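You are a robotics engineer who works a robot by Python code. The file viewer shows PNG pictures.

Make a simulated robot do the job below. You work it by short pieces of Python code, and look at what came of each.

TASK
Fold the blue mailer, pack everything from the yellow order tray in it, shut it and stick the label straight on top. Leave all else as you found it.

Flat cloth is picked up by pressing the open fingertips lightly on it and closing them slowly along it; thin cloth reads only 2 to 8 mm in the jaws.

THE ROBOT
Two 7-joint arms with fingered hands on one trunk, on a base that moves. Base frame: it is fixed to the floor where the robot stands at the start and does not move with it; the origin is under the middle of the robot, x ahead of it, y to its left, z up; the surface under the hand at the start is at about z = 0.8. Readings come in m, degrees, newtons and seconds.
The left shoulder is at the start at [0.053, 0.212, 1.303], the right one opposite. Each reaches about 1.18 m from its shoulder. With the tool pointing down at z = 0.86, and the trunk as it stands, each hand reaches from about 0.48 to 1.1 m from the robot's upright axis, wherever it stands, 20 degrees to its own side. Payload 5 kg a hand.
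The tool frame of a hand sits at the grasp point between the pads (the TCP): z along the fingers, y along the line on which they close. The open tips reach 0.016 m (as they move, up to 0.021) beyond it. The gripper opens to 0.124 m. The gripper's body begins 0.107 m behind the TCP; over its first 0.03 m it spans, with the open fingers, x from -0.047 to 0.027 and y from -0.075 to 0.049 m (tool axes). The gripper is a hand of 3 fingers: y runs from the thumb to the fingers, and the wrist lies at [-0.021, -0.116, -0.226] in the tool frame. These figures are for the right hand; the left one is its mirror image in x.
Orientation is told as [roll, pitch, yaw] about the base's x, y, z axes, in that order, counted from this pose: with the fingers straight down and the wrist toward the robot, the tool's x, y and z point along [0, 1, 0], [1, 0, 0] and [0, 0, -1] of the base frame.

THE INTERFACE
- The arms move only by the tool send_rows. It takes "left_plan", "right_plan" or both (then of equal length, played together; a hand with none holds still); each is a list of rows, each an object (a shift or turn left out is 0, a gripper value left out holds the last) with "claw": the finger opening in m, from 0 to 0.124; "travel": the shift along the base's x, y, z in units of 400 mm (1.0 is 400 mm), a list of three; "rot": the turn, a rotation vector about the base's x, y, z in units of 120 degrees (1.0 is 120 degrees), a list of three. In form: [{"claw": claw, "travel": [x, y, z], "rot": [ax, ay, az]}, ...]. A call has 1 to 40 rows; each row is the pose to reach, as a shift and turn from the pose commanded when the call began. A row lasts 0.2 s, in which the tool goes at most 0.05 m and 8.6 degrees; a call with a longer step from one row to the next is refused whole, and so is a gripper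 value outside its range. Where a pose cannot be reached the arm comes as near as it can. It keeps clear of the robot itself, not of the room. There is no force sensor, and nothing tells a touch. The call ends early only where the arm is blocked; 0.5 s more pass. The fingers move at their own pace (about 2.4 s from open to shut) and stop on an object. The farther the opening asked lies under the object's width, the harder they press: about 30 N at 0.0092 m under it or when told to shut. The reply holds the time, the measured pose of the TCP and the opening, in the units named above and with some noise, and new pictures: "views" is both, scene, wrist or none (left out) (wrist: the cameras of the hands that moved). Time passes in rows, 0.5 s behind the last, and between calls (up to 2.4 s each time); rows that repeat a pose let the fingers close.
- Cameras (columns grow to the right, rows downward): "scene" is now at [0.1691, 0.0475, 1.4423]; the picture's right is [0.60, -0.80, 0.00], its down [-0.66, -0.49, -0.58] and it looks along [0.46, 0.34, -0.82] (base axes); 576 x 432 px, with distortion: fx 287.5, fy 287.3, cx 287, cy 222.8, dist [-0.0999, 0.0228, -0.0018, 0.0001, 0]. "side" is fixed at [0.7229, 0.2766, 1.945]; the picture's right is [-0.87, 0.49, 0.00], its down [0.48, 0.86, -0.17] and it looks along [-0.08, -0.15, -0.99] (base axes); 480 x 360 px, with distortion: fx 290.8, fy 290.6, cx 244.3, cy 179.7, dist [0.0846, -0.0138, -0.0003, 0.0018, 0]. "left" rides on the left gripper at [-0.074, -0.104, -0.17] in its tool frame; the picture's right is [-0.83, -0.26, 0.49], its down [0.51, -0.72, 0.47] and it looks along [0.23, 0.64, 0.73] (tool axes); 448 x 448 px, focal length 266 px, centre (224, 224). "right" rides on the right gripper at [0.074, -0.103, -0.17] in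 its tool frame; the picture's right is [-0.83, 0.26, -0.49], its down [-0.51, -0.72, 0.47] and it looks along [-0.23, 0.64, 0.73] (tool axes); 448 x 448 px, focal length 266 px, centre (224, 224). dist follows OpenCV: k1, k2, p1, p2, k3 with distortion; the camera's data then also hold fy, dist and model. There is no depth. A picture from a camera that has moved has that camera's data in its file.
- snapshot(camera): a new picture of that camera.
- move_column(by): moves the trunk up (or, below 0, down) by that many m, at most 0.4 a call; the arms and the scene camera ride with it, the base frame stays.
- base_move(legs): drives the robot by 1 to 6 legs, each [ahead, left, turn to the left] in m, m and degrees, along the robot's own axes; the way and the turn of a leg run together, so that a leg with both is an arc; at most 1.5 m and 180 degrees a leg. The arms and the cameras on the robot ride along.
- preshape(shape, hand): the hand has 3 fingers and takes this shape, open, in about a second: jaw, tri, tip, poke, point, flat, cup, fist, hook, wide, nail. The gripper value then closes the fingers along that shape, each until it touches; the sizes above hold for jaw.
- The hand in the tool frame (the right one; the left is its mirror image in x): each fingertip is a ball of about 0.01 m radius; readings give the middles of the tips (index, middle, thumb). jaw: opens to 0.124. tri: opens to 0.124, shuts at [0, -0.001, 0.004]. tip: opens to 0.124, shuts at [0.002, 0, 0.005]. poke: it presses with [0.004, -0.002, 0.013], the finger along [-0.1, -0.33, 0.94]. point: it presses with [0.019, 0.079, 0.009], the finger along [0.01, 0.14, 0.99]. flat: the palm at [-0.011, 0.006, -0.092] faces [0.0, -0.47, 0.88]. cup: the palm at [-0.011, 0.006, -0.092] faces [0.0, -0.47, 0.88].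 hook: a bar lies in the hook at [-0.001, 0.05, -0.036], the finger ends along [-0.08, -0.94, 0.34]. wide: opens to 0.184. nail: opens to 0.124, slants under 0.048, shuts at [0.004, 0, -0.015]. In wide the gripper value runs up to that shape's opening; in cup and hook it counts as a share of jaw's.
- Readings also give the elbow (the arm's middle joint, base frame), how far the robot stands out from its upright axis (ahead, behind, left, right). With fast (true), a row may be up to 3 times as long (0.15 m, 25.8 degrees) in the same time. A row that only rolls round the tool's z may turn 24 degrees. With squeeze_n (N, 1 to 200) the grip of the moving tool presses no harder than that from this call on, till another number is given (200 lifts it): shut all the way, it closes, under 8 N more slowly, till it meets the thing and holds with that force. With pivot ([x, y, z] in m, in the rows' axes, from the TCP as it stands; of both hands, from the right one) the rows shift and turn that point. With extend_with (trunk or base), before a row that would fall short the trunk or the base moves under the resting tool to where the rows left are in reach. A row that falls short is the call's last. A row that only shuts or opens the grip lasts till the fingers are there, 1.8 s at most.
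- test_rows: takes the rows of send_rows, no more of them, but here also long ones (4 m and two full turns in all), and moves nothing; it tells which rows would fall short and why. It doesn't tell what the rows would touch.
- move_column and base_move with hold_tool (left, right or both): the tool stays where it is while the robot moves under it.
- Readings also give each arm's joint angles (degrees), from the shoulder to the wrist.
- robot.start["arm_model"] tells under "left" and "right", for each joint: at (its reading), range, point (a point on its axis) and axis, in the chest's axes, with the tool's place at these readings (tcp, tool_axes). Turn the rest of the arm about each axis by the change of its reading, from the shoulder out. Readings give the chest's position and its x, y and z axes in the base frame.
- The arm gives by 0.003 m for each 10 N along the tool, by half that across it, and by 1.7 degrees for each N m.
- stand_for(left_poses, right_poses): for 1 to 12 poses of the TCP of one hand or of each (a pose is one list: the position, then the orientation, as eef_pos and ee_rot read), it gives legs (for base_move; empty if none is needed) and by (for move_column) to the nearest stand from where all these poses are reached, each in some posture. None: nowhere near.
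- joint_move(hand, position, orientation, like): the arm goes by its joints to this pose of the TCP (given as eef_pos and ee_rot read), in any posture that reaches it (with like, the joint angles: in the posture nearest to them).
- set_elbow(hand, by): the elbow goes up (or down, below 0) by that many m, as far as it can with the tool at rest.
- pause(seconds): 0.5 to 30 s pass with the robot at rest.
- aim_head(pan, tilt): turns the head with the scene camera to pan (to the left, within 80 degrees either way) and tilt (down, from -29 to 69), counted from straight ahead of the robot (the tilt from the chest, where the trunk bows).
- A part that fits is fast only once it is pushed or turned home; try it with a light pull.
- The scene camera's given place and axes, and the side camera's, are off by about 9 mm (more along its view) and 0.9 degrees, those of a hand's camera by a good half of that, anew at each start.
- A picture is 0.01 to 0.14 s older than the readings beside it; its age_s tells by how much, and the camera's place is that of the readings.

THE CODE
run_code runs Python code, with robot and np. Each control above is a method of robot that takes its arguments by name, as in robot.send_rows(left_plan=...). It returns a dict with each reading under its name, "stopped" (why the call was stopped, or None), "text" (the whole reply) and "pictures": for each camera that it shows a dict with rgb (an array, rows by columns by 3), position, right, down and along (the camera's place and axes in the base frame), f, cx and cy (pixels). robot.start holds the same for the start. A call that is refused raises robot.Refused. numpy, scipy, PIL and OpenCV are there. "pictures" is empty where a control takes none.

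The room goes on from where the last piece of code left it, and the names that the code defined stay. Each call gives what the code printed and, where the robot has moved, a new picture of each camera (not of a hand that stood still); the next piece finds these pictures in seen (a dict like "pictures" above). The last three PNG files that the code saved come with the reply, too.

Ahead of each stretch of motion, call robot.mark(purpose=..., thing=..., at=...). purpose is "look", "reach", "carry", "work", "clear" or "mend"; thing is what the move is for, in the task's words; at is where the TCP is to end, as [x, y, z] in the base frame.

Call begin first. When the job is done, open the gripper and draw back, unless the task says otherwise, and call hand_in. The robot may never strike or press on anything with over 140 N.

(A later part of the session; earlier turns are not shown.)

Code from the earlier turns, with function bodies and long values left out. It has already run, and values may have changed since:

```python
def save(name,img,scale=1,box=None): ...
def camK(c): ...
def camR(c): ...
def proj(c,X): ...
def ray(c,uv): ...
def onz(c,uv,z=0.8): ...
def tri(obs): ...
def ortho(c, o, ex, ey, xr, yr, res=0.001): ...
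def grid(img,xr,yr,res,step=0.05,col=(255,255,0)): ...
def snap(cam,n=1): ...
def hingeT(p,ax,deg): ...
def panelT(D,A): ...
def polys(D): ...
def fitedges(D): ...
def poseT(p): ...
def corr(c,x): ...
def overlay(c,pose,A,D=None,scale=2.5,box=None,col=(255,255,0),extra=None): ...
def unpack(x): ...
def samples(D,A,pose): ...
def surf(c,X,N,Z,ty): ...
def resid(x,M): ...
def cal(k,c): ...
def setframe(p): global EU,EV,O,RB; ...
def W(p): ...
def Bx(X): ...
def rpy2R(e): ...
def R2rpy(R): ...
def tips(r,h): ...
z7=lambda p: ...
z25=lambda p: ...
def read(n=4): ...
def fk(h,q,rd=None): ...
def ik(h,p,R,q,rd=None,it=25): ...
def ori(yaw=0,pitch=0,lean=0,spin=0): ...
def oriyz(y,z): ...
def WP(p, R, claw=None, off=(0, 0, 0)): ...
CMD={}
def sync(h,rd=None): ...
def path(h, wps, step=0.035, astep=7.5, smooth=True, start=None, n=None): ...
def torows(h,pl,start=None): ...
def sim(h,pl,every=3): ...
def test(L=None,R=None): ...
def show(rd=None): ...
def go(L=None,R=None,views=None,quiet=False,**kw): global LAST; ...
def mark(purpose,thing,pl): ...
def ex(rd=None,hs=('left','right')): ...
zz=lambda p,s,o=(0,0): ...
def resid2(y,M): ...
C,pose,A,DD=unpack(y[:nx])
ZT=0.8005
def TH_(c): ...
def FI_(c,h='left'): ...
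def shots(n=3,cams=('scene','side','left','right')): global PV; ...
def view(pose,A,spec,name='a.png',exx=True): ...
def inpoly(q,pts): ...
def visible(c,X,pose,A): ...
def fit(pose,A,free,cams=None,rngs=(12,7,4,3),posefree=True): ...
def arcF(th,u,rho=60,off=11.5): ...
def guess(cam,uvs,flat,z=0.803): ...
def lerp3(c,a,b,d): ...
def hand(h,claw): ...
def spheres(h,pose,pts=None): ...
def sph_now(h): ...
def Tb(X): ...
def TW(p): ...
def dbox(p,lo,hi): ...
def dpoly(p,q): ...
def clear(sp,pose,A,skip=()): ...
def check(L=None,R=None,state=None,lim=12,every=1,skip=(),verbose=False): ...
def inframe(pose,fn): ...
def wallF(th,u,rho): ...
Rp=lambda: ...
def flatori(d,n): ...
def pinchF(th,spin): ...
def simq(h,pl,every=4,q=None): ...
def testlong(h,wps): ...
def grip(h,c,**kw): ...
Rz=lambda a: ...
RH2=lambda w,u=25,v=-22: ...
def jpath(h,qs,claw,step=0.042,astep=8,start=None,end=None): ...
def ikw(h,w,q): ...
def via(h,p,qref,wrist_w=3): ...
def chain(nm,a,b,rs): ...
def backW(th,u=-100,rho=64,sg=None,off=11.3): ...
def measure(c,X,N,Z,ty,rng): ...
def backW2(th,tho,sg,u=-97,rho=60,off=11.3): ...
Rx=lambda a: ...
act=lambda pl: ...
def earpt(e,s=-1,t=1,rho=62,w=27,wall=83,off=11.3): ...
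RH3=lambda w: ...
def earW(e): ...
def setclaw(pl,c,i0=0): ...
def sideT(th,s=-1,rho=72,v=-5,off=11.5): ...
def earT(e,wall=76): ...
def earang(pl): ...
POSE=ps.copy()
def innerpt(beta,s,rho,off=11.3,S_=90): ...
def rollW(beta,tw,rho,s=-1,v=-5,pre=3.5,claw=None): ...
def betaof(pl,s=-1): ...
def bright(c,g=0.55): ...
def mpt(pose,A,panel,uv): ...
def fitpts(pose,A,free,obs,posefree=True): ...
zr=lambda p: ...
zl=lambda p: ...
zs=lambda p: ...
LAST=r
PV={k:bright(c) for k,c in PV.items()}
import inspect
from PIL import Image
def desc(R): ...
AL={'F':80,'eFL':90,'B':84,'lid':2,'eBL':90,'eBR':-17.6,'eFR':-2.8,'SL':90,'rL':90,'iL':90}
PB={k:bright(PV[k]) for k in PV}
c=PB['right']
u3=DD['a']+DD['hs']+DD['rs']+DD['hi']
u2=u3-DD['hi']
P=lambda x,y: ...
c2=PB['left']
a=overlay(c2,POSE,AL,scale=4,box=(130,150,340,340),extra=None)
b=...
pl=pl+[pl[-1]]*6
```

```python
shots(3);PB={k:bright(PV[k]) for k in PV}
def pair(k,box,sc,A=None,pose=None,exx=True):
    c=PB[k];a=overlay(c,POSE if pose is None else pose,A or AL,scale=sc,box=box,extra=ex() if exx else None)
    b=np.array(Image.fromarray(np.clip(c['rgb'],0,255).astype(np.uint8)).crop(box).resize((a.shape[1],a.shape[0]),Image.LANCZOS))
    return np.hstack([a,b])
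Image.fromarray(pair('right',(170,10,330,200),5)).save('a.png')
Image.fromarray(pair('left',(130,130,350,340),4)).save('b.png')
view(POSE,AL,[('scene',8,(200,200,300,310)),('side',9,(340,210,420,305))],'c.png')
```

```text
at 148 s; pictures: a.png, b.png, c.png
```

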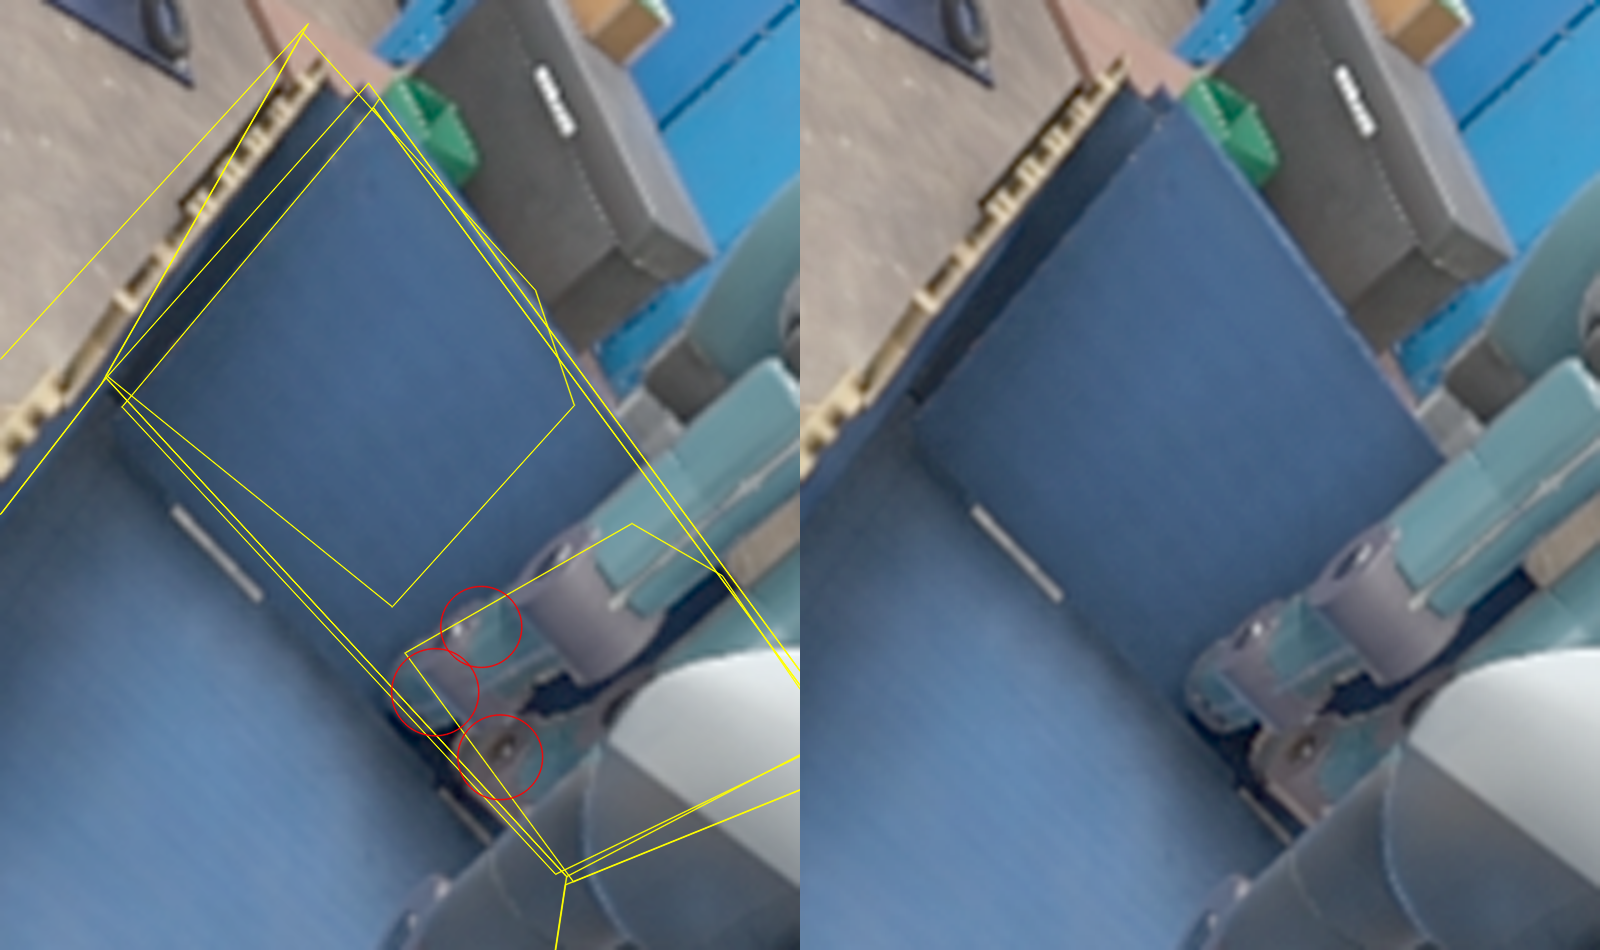

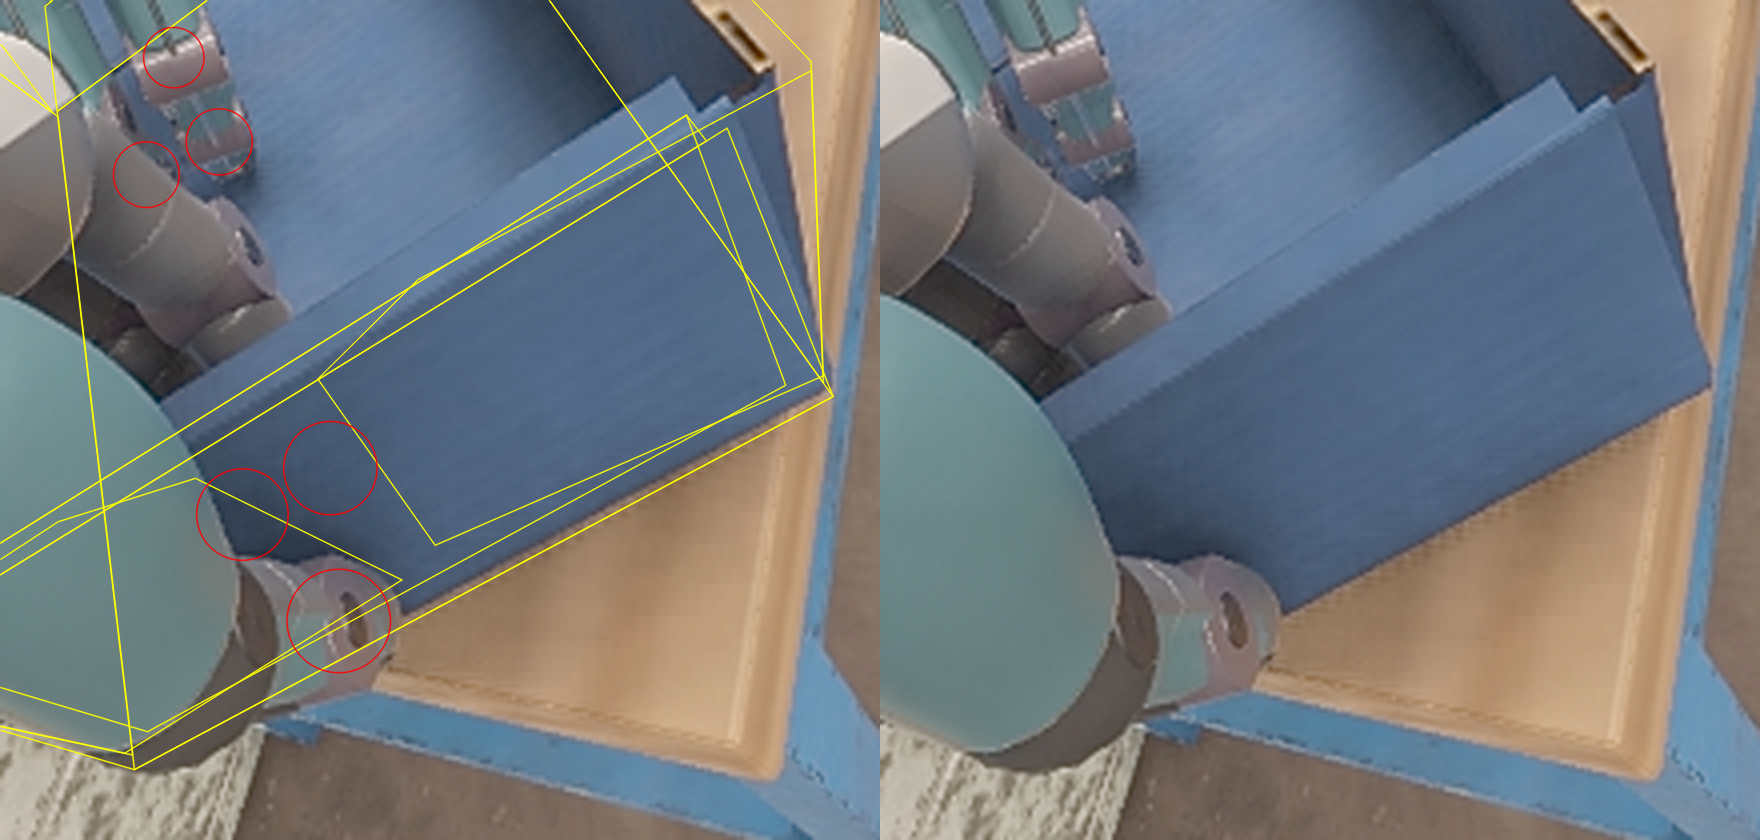

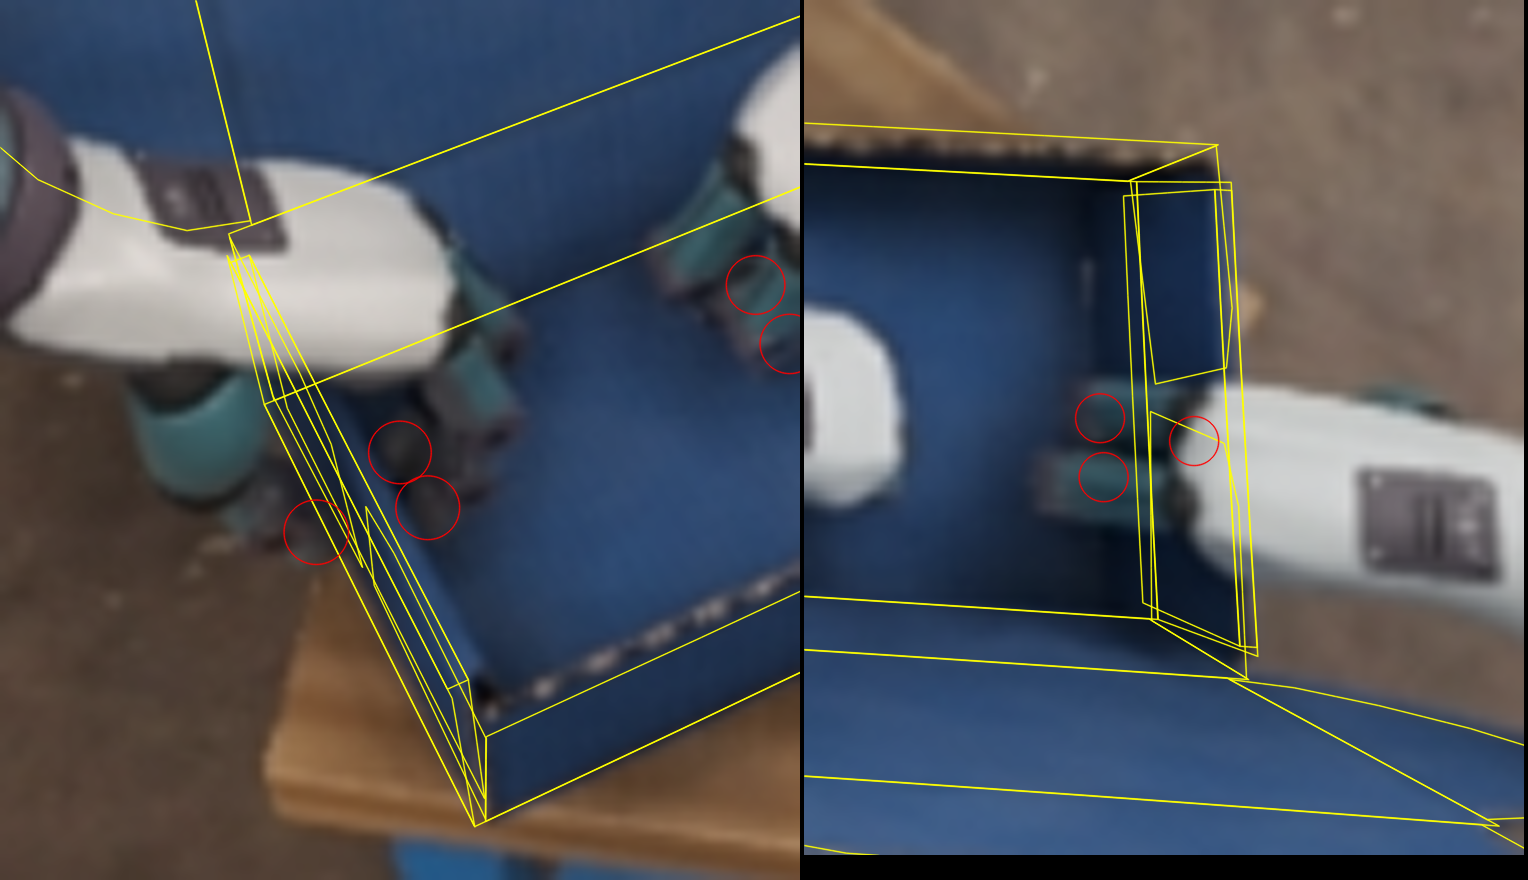

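```python
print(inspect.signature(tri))
pa=zz((1553-880,76),4,(130,130));pb=zz((1180-800,104),5,(170,10))
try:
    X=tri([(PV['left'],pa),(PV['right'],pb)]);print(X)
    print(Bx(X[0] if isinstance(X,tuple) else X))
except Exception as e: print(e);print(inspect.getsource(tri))
Rp=Rx(16)@ori(yaw=90,pitch=24)
print(desc(Rp))
FC=(-4,10,5)  # middle between the two fingertips when shut
plR=path('right',[WP((40,10,70),Rx(15)@ori(yaw=87,pitch=3),0.0),WP((-40,-35,118),Rx(16)@ori(yaw=90,pitch=15),0.0),WP((-122,-52,108),Rp,0.0,FC)+(0.025,)],step=0.035)
plR=setclaw(plR,0.0)
plL=path('left',[WP((-134,15,30),ori(yaw=-90),0.0)],n=2)
test(L=plL,R=plR);check(L=plL,R=plR,state=(POSE,dict(AL,F=85)),lim=10,verbose=3,skip=('tip',))
plP=path('right',[WP((-122,-52,88),Rp,0.0,FC)],start=plR[-1],n=2)
check(L=plL,R=plR+plP,state=(POSE,dict(AL,F=85)),lim=15,every=50)
```

```text
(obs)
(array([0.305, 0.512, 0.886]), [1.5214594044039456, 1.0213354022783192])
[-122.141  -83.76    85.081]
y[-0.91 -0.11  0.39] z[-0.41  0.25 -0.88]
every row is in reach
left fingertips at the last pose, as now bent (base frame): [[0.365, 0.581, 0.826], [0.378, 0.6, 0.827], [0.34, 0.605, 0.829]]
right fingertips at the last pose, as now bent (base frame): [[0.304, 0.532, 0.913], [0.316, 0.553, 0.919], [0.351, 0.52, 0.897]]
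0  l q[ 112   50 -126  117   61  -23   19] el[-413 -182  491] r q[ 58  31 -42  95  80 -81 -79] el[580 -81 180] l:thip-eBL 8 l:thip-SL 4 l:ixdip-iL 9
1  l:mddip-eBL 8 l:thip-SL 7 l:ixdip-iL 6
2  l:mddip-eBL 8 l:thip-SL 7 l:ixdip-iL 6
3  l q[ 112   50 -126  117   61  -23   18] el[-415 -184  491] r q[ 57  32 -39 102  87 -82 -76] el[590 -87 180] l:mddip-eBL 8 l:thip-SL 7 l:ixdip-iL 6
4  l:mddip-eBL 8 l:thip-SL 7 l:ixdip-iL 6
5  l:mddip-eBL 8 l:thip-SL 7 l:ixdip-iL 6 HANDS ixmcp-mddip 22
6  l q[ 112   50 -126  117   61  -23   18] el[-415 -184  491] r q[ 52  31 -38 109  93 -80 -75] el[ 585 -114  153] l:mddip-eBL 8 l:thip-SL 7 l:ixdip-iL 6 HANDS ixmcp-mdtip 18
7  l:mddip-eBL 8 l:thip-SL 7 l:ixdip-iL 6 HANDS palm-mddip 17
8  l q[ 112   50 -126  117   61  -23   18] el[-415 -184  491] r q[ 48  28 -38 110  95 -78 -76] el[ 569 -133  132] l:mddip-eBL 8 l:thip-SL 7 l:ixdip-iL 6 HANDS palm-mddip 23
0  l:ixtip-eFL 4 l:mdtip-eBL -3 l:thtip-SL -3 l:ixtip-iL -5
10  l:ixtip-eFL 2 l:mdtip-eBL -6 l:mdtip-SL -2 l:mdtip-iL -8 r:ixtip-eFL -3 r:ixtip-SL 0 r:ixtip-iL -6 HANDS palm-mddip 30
at 148 s; pictures: scene, side
```

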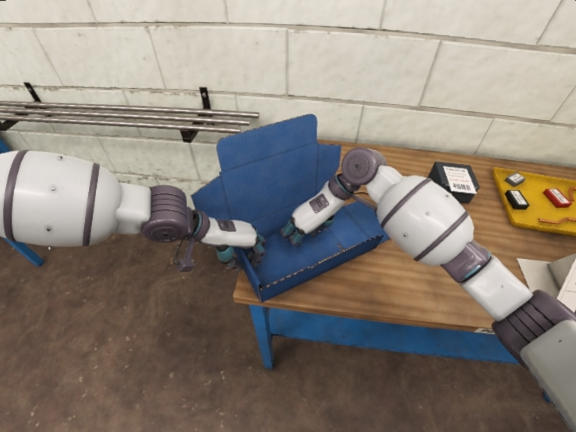

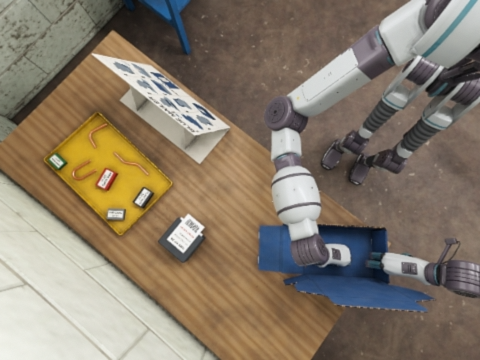

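```python
Rp=Rx(4)@ori(yaw=90,pitch=22)
plR=path('right',[WP((40,8,70),Rx(13)@ori(yaw=87,pitch=3),0.0),WP((-40,-42,116),Rx(8)@ori(yaw=90,pitch=14),0.0),WP((-123,-55,106),Rp,0.0,FC)+(0.025,)],step=0.035)
plR=setclaw(plR,0.0)
plL=path('left',[WP((-133,15,30),ori(yaw=-90),0.0)],n=2)
test(L=plL,R=plR);check(L=plL,R=plR,state=(POSE,dict(AL,F=85)),lim=3,skip=('tip',))
robot.mark(purpose='reach',thing='top of the left inner wall',at=[float(v) for v in plR[-1][0]])
go(L=plL,R=plR,squeeze_n=25)
shots(3);PB={k:bright(PV[k]) for k in PV}
Image.fromarray(pair('right',(100,100,330,360),3.5)).save('a.png')
Image.fromarray(pair('left',(130,90,350,340),3.6)).save('b.png')
```

```text
every row is in reach
left fingertips at the last pose, as now bent (base frame): [[0.366, 0.58, 0.826], [0.379, 0.6, 0.827], [0.341, 0.604, 0.829]]
right fingertips at the last pose, as now bent (base frame): [[0.302, 0.531, 0.913], [0.314, 0.553, 0.915], [0.347, 0.515, 0.896]]
5  HANDS ixmcp-mddip 23
6  HANDS ixmcp-mddip 21
7  HANDS palm-mddip 19
8  HANDS palm-mdpip 21
t 151.4 stopped None chest [-283. -510.  510.]
l tcp [-133.613   14.956   30.9  ] err [-0.613 -0.044  0.9  ] 0.2deg grip 0.0138 tips [[-109.6, 7.1, 26.2], [-108.6, 30.1, 27.4], [-133.9, 15.1, 29.6]] el [-627.   56.  491.] q [ 112.   51. -126.  117.   60.  -23.   19.]
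r tcp [-111.086  -58.329  107.4  ] err [0.769 0.723 0.791] 0.3deg grip 0.0 tips [[-118.8, -64.7, 104.7], [-113.6, -43.4, 106.8], [-106.9, -57.0, 103.3]] el [ 199. -452.  140.] q [ 52.  26. -40. 106.  95. -84. -66.]
at 151 s; pictures: scene, right, left, side, a.png, b.png
```

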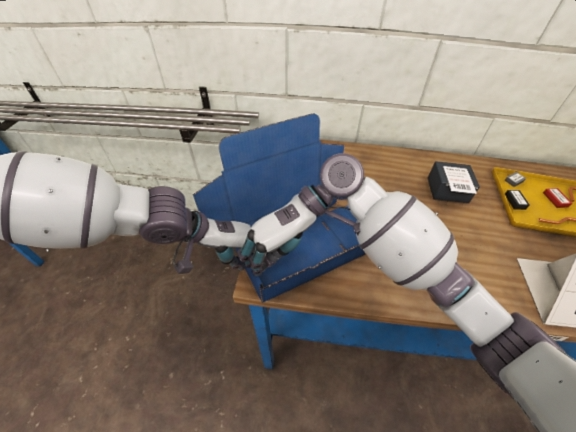

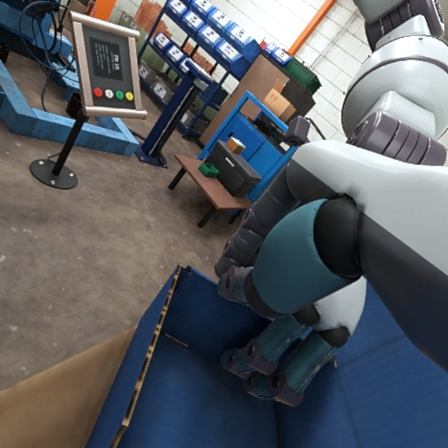

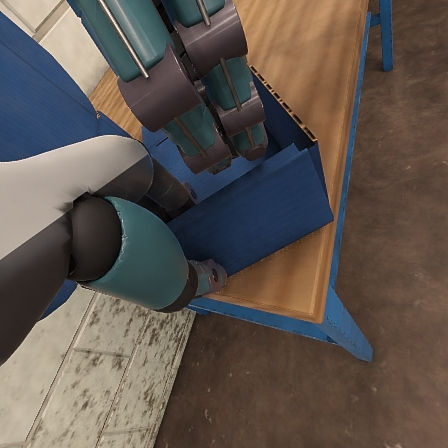

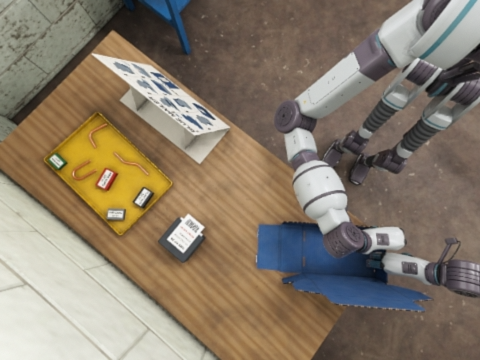

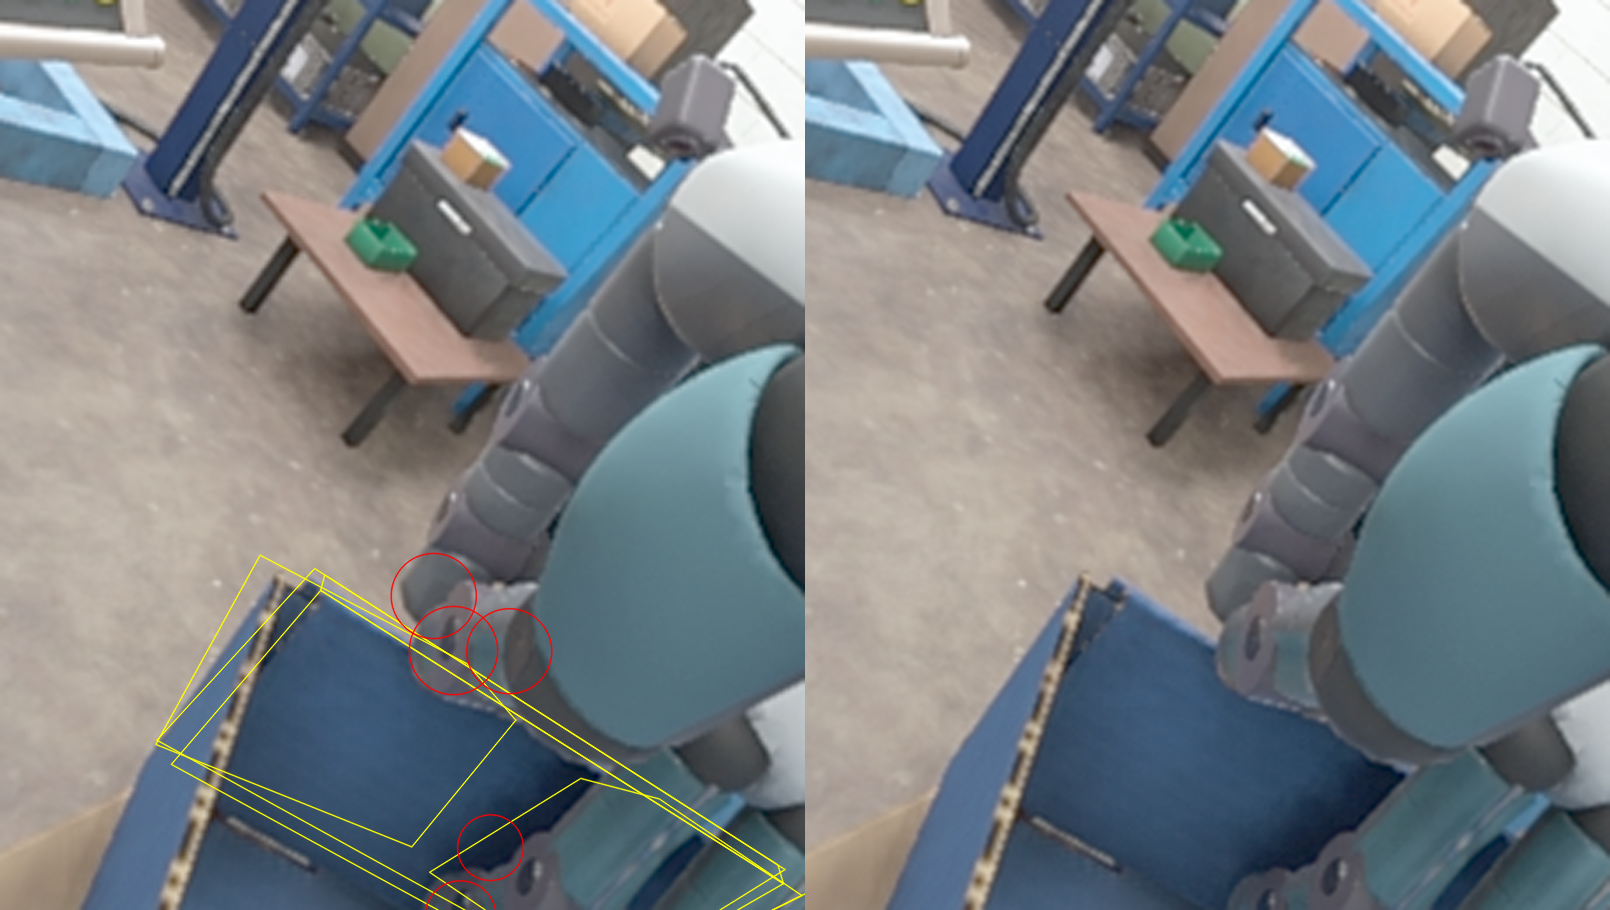

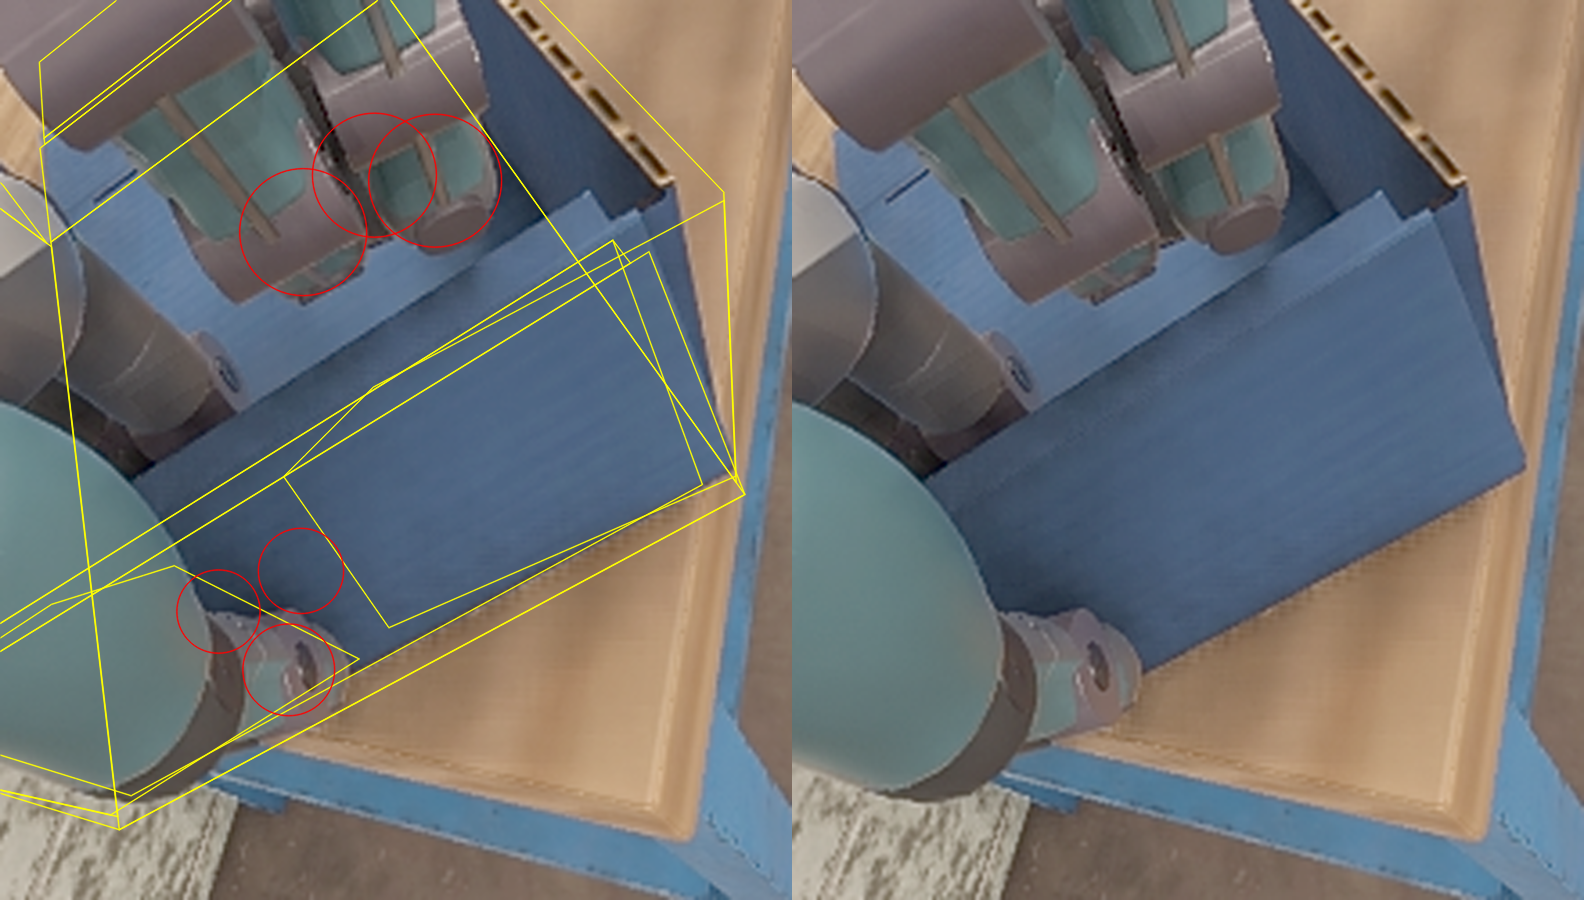

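```python
pa=zz((1381-792,190),3.6,(130,90));pb=zz((1125-805,592),3.5,(100,100))
X=tri([(PV['left'],pa),(PV['right'],pb)]);print(Bx(X[0]),X[1])
pa=zz((1428-792,208),3.6,(130,90));pb=zz((1112-805,578),3.5,(100,100))
X=tri([(PV['left'],pa),(PV['right'],pb)]);print('outer top',Bx(X[0]),X[1])
print('outer bottom',Bx(onz(PV['left'],[zz((1524-792,467),3.6,(130,90)),zz((1143-792,672),3.6,(130,90))],ZT)))
print('slot',Bx(onz(PV['right'],[zz((1035-805,825),3.5,(100,100)),zz((1118-805,872),3.5,(100,100))],ZT+0.0027)))
def crop(k,box,sc,g=True):
    c=PB[k] if g else PV[k]
    return np.array(Image.fromarray(np.clip(c['rgb'],0,255).astype(np.uint8)).crop(box).resize((int((box[2]-box[0])*sc),int((box[3]-box[1])*sc)),Image.BICUBIC))
Image.fromarray(crop('right',(150,310,290,420),10)).save('a.png')
```

```text
[-119.955  -84.751   87.052] [0.9704912706155775, 0.6272098886546537]
outer top [-125.809  -88.423   84.111] [0.290507916166992, 0.17784356726864045]
outer bottom [[-125.178  -87.756    0.   ]
 [-124.551   12.84     0.   ]]
slot [[-118.933  -57.73     2.7  ]
 [-118.205  -29.012    2.7  ]]
at 151 s; pictures: a.png
```

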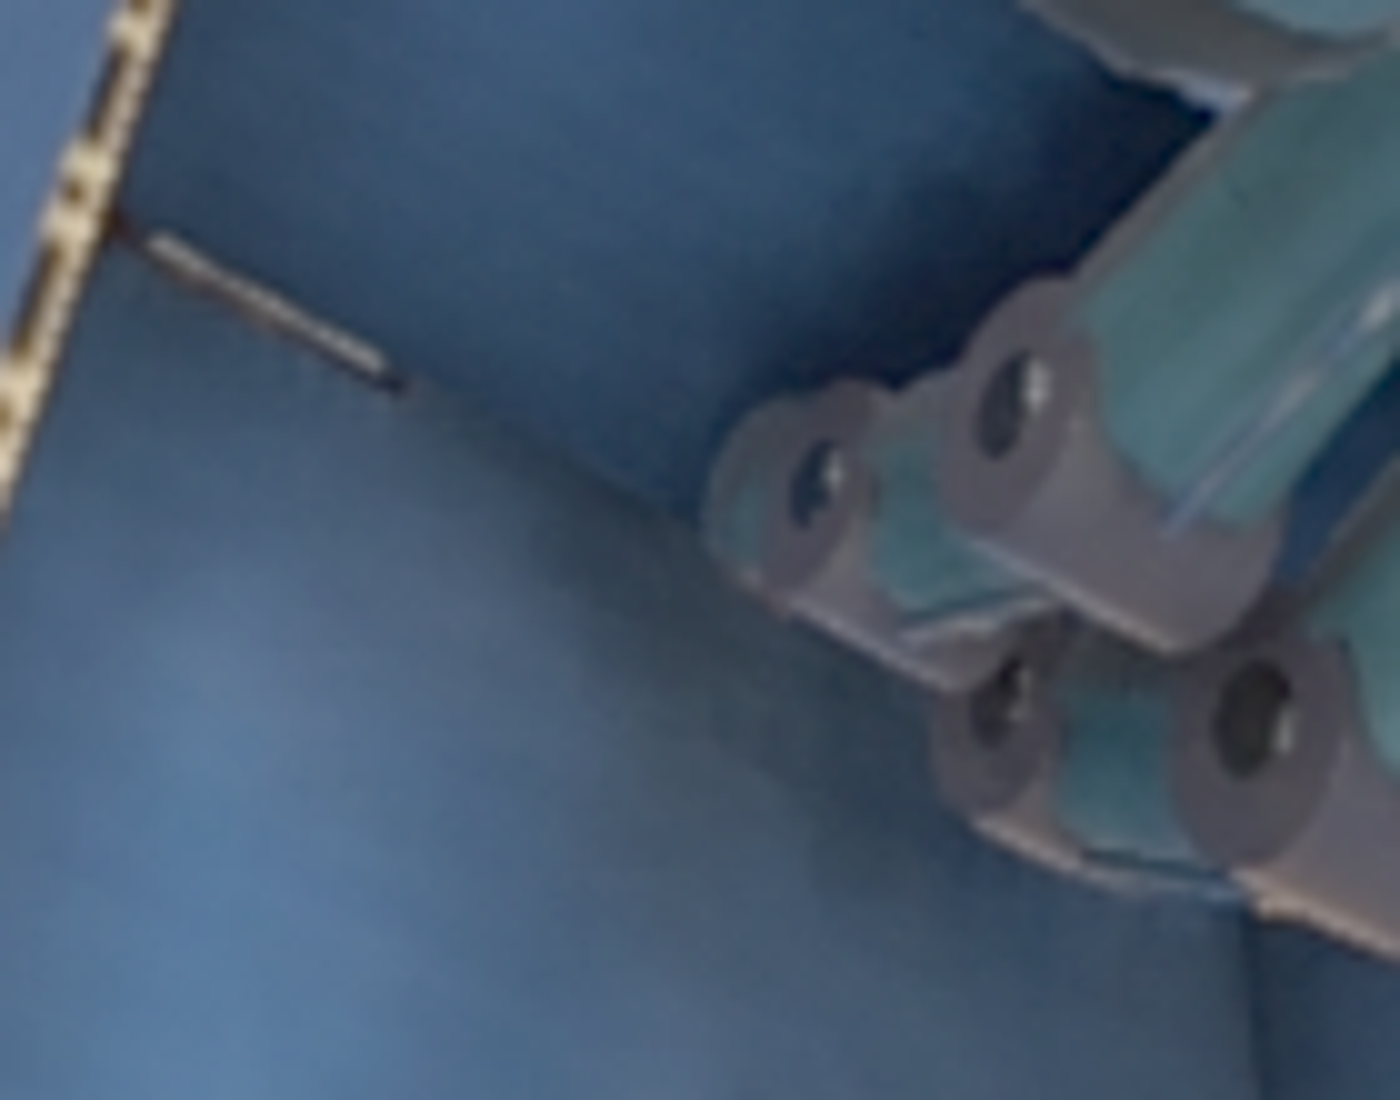

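```python
p0=Bx(CMD['right'][0]);print(p0)
plR=path('right',[WP(p0+(-5,2,-7),Rp,0.0)+(0.01,),WP(p0+(-5,2,-21),Rp,0.0)+(0.005,)])
plR+= [plR[-1]]*2
plL=path('left',[WP((-133,15,27),ori(yaw=-90),0.0)],n=4)
robot.mark(purpose='work',thing='left inner wall: press its tabs into the slots',at=[float(v) for v in plR[-1][0]])
go(L=plL,R=plR)
print(LAST['text'][:200])
shots(3);PB={k:bright(PV[k]) for k in PV}
Image.fromarray(crop('right',(130,230,300,400),6)).save('a.png')
Image.fromarray(pair('left',(130,90,350,340),3.6)).save('b.png')
```

```text
[-111.855  -59.052  106.609]
t 152.6 stopped None chest [-284. -513.  510.]
l tcp [-133.514   13.842   30.3  ] err [-0.514 -1.158  3.3  ] 0.4deg grip 0.0134 tips [[-110.2, 5.3, 26.7], [-109.1, 30.4, 26.8], [-133.8, 13.9, 29.0]] el [-626.   55.  485.] q [ 112.   51. -125.  117.   60.  -23.   19.]
r tcp [-116.203  -57.843   97.2  ] err [ 0.652 -0.791 11.591] 1.0deg grip 0.0 tips [[-123.8, -65.2, 94.1], [-120.3, -42.5, 97.0], [-109.7, -56.9, 91.8]] el [ 190. -458.  135.] q [ 51.  26. -41. 105.  95. -83. -67.]
t: 152.6
left_eef_pos: [0.3469, 0.6007, 0.8308]
left_ee_rot: [0.0, -0.3, -31.4]
left_gripper_width: 0.0134
left_shape: jaw
left_fingertips: [[-0.0087, 0.0233, 0.0037], [0.0164, 0.0245, 0.0036], [0.000
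at 153 s; pictures: scene, right, side, a.png, b.png
```

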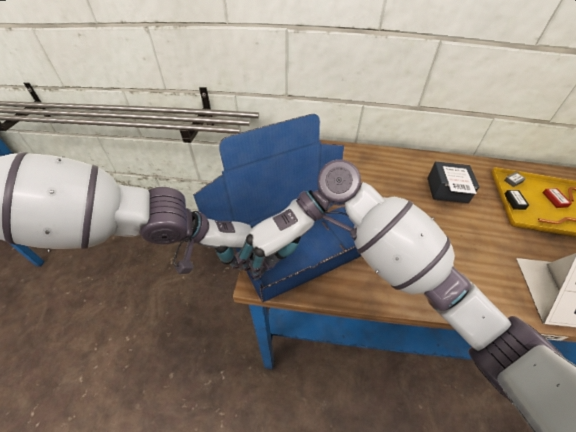

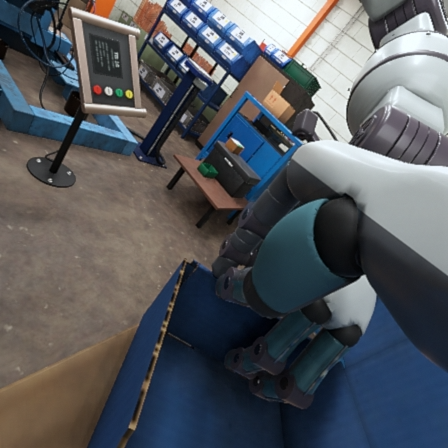

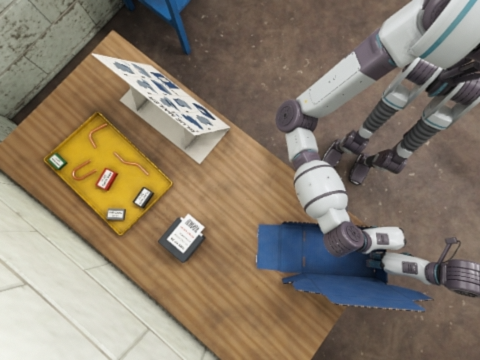

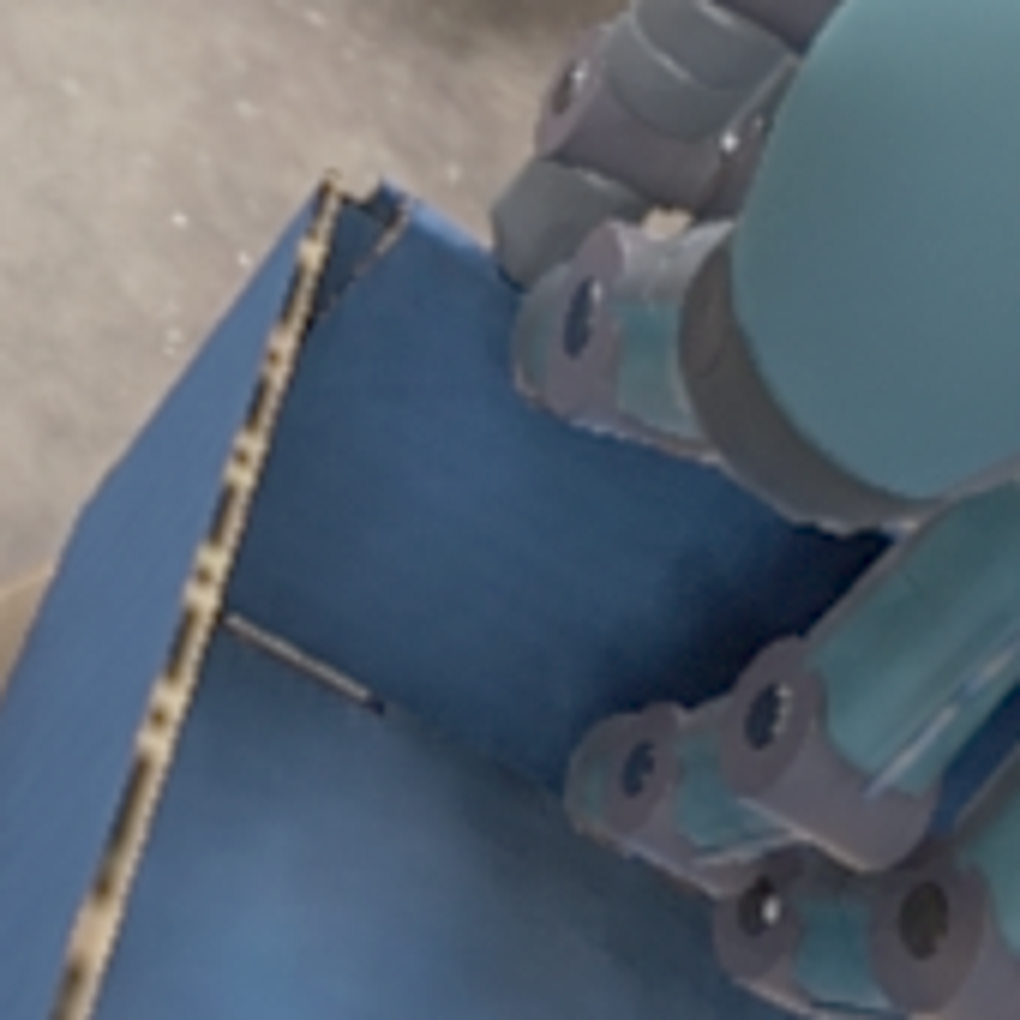

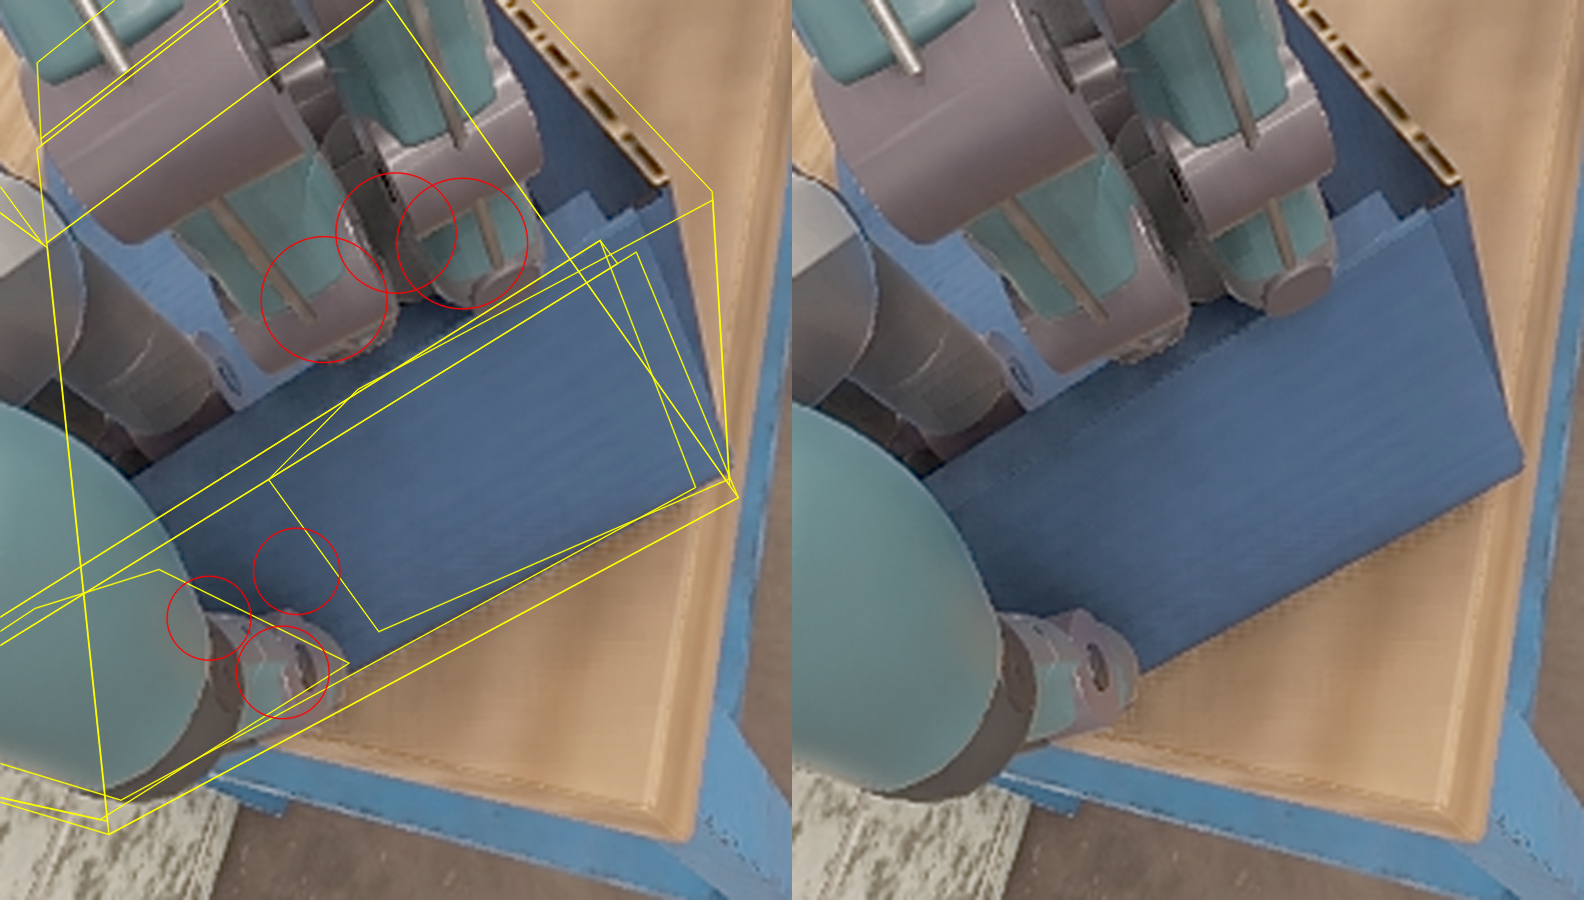

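```python
robot.mark(purpose='mend',thing='left inner wall: press its tabs into the slots',at=[float(v) for v in W((-111.5,-57,84))])
go(L=[CMD['left']],squeeze_n=10,quiet=True)
Rp2=Rx(-1)@ori(yaw=95,pitch=20)
plR=path('right',[WP((-116,-57,99),Rp2,0.0)+(0.008,),WP((-111.5,-56,100),Rp2,0.0)+(0.005,),WP((-111.5,-56,84),Rp2,0.0)+(0.005,)])
plR+= [plR[-1]]*2
check(R=plR,state=(None,None),lim=3,every=3)
go(R=plR,squeeze_n=200)
shots(3);PB={k:bright(PV[k]) for k in PV}
Image.fromarray(crop('right',(130,230,300,400),6)).save('a.png')
Image.fromarray(pair('left',(130,90,350,340),3.6)).save('b.png')
```

```text
0  HANDS palm-mdpip 18
3  HANDS palm-mdpip 16
6  HANDS palm-mdprox 18
7  HANDS palm-mdprox 18
t 155.5 stopped None chest [-284. -512.  509.]
l tcp [-134.517   14.516   25.2  ] err [-1.517 -0.484 -1.8  ] 0.3deg grip 0.0136 tips [[-110.9, 5.4, 20.9], [-110.6, 29.7, 22.3], [-136.5, 14.7, 23.4]] el [-625.   54.  487.] q [ 112.   51. -125.  117.   60.  -23.   19.]
r tcp [-110.885  -56.56    92.9  ] err [ 0.615 -0.56   8.9  ] 0.4deg grip 0.0 tips [[-120.3, -64.8, 90.3], [-112.4, -42.3, 90.2], [-105.2, -56.4, 87.3]] el [ 191. -428.  147.] q [ 55.  24. -43. 101.  97. -89. -66.]
at 157 s; pictures: scene, right, side, a.png, b.png
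```

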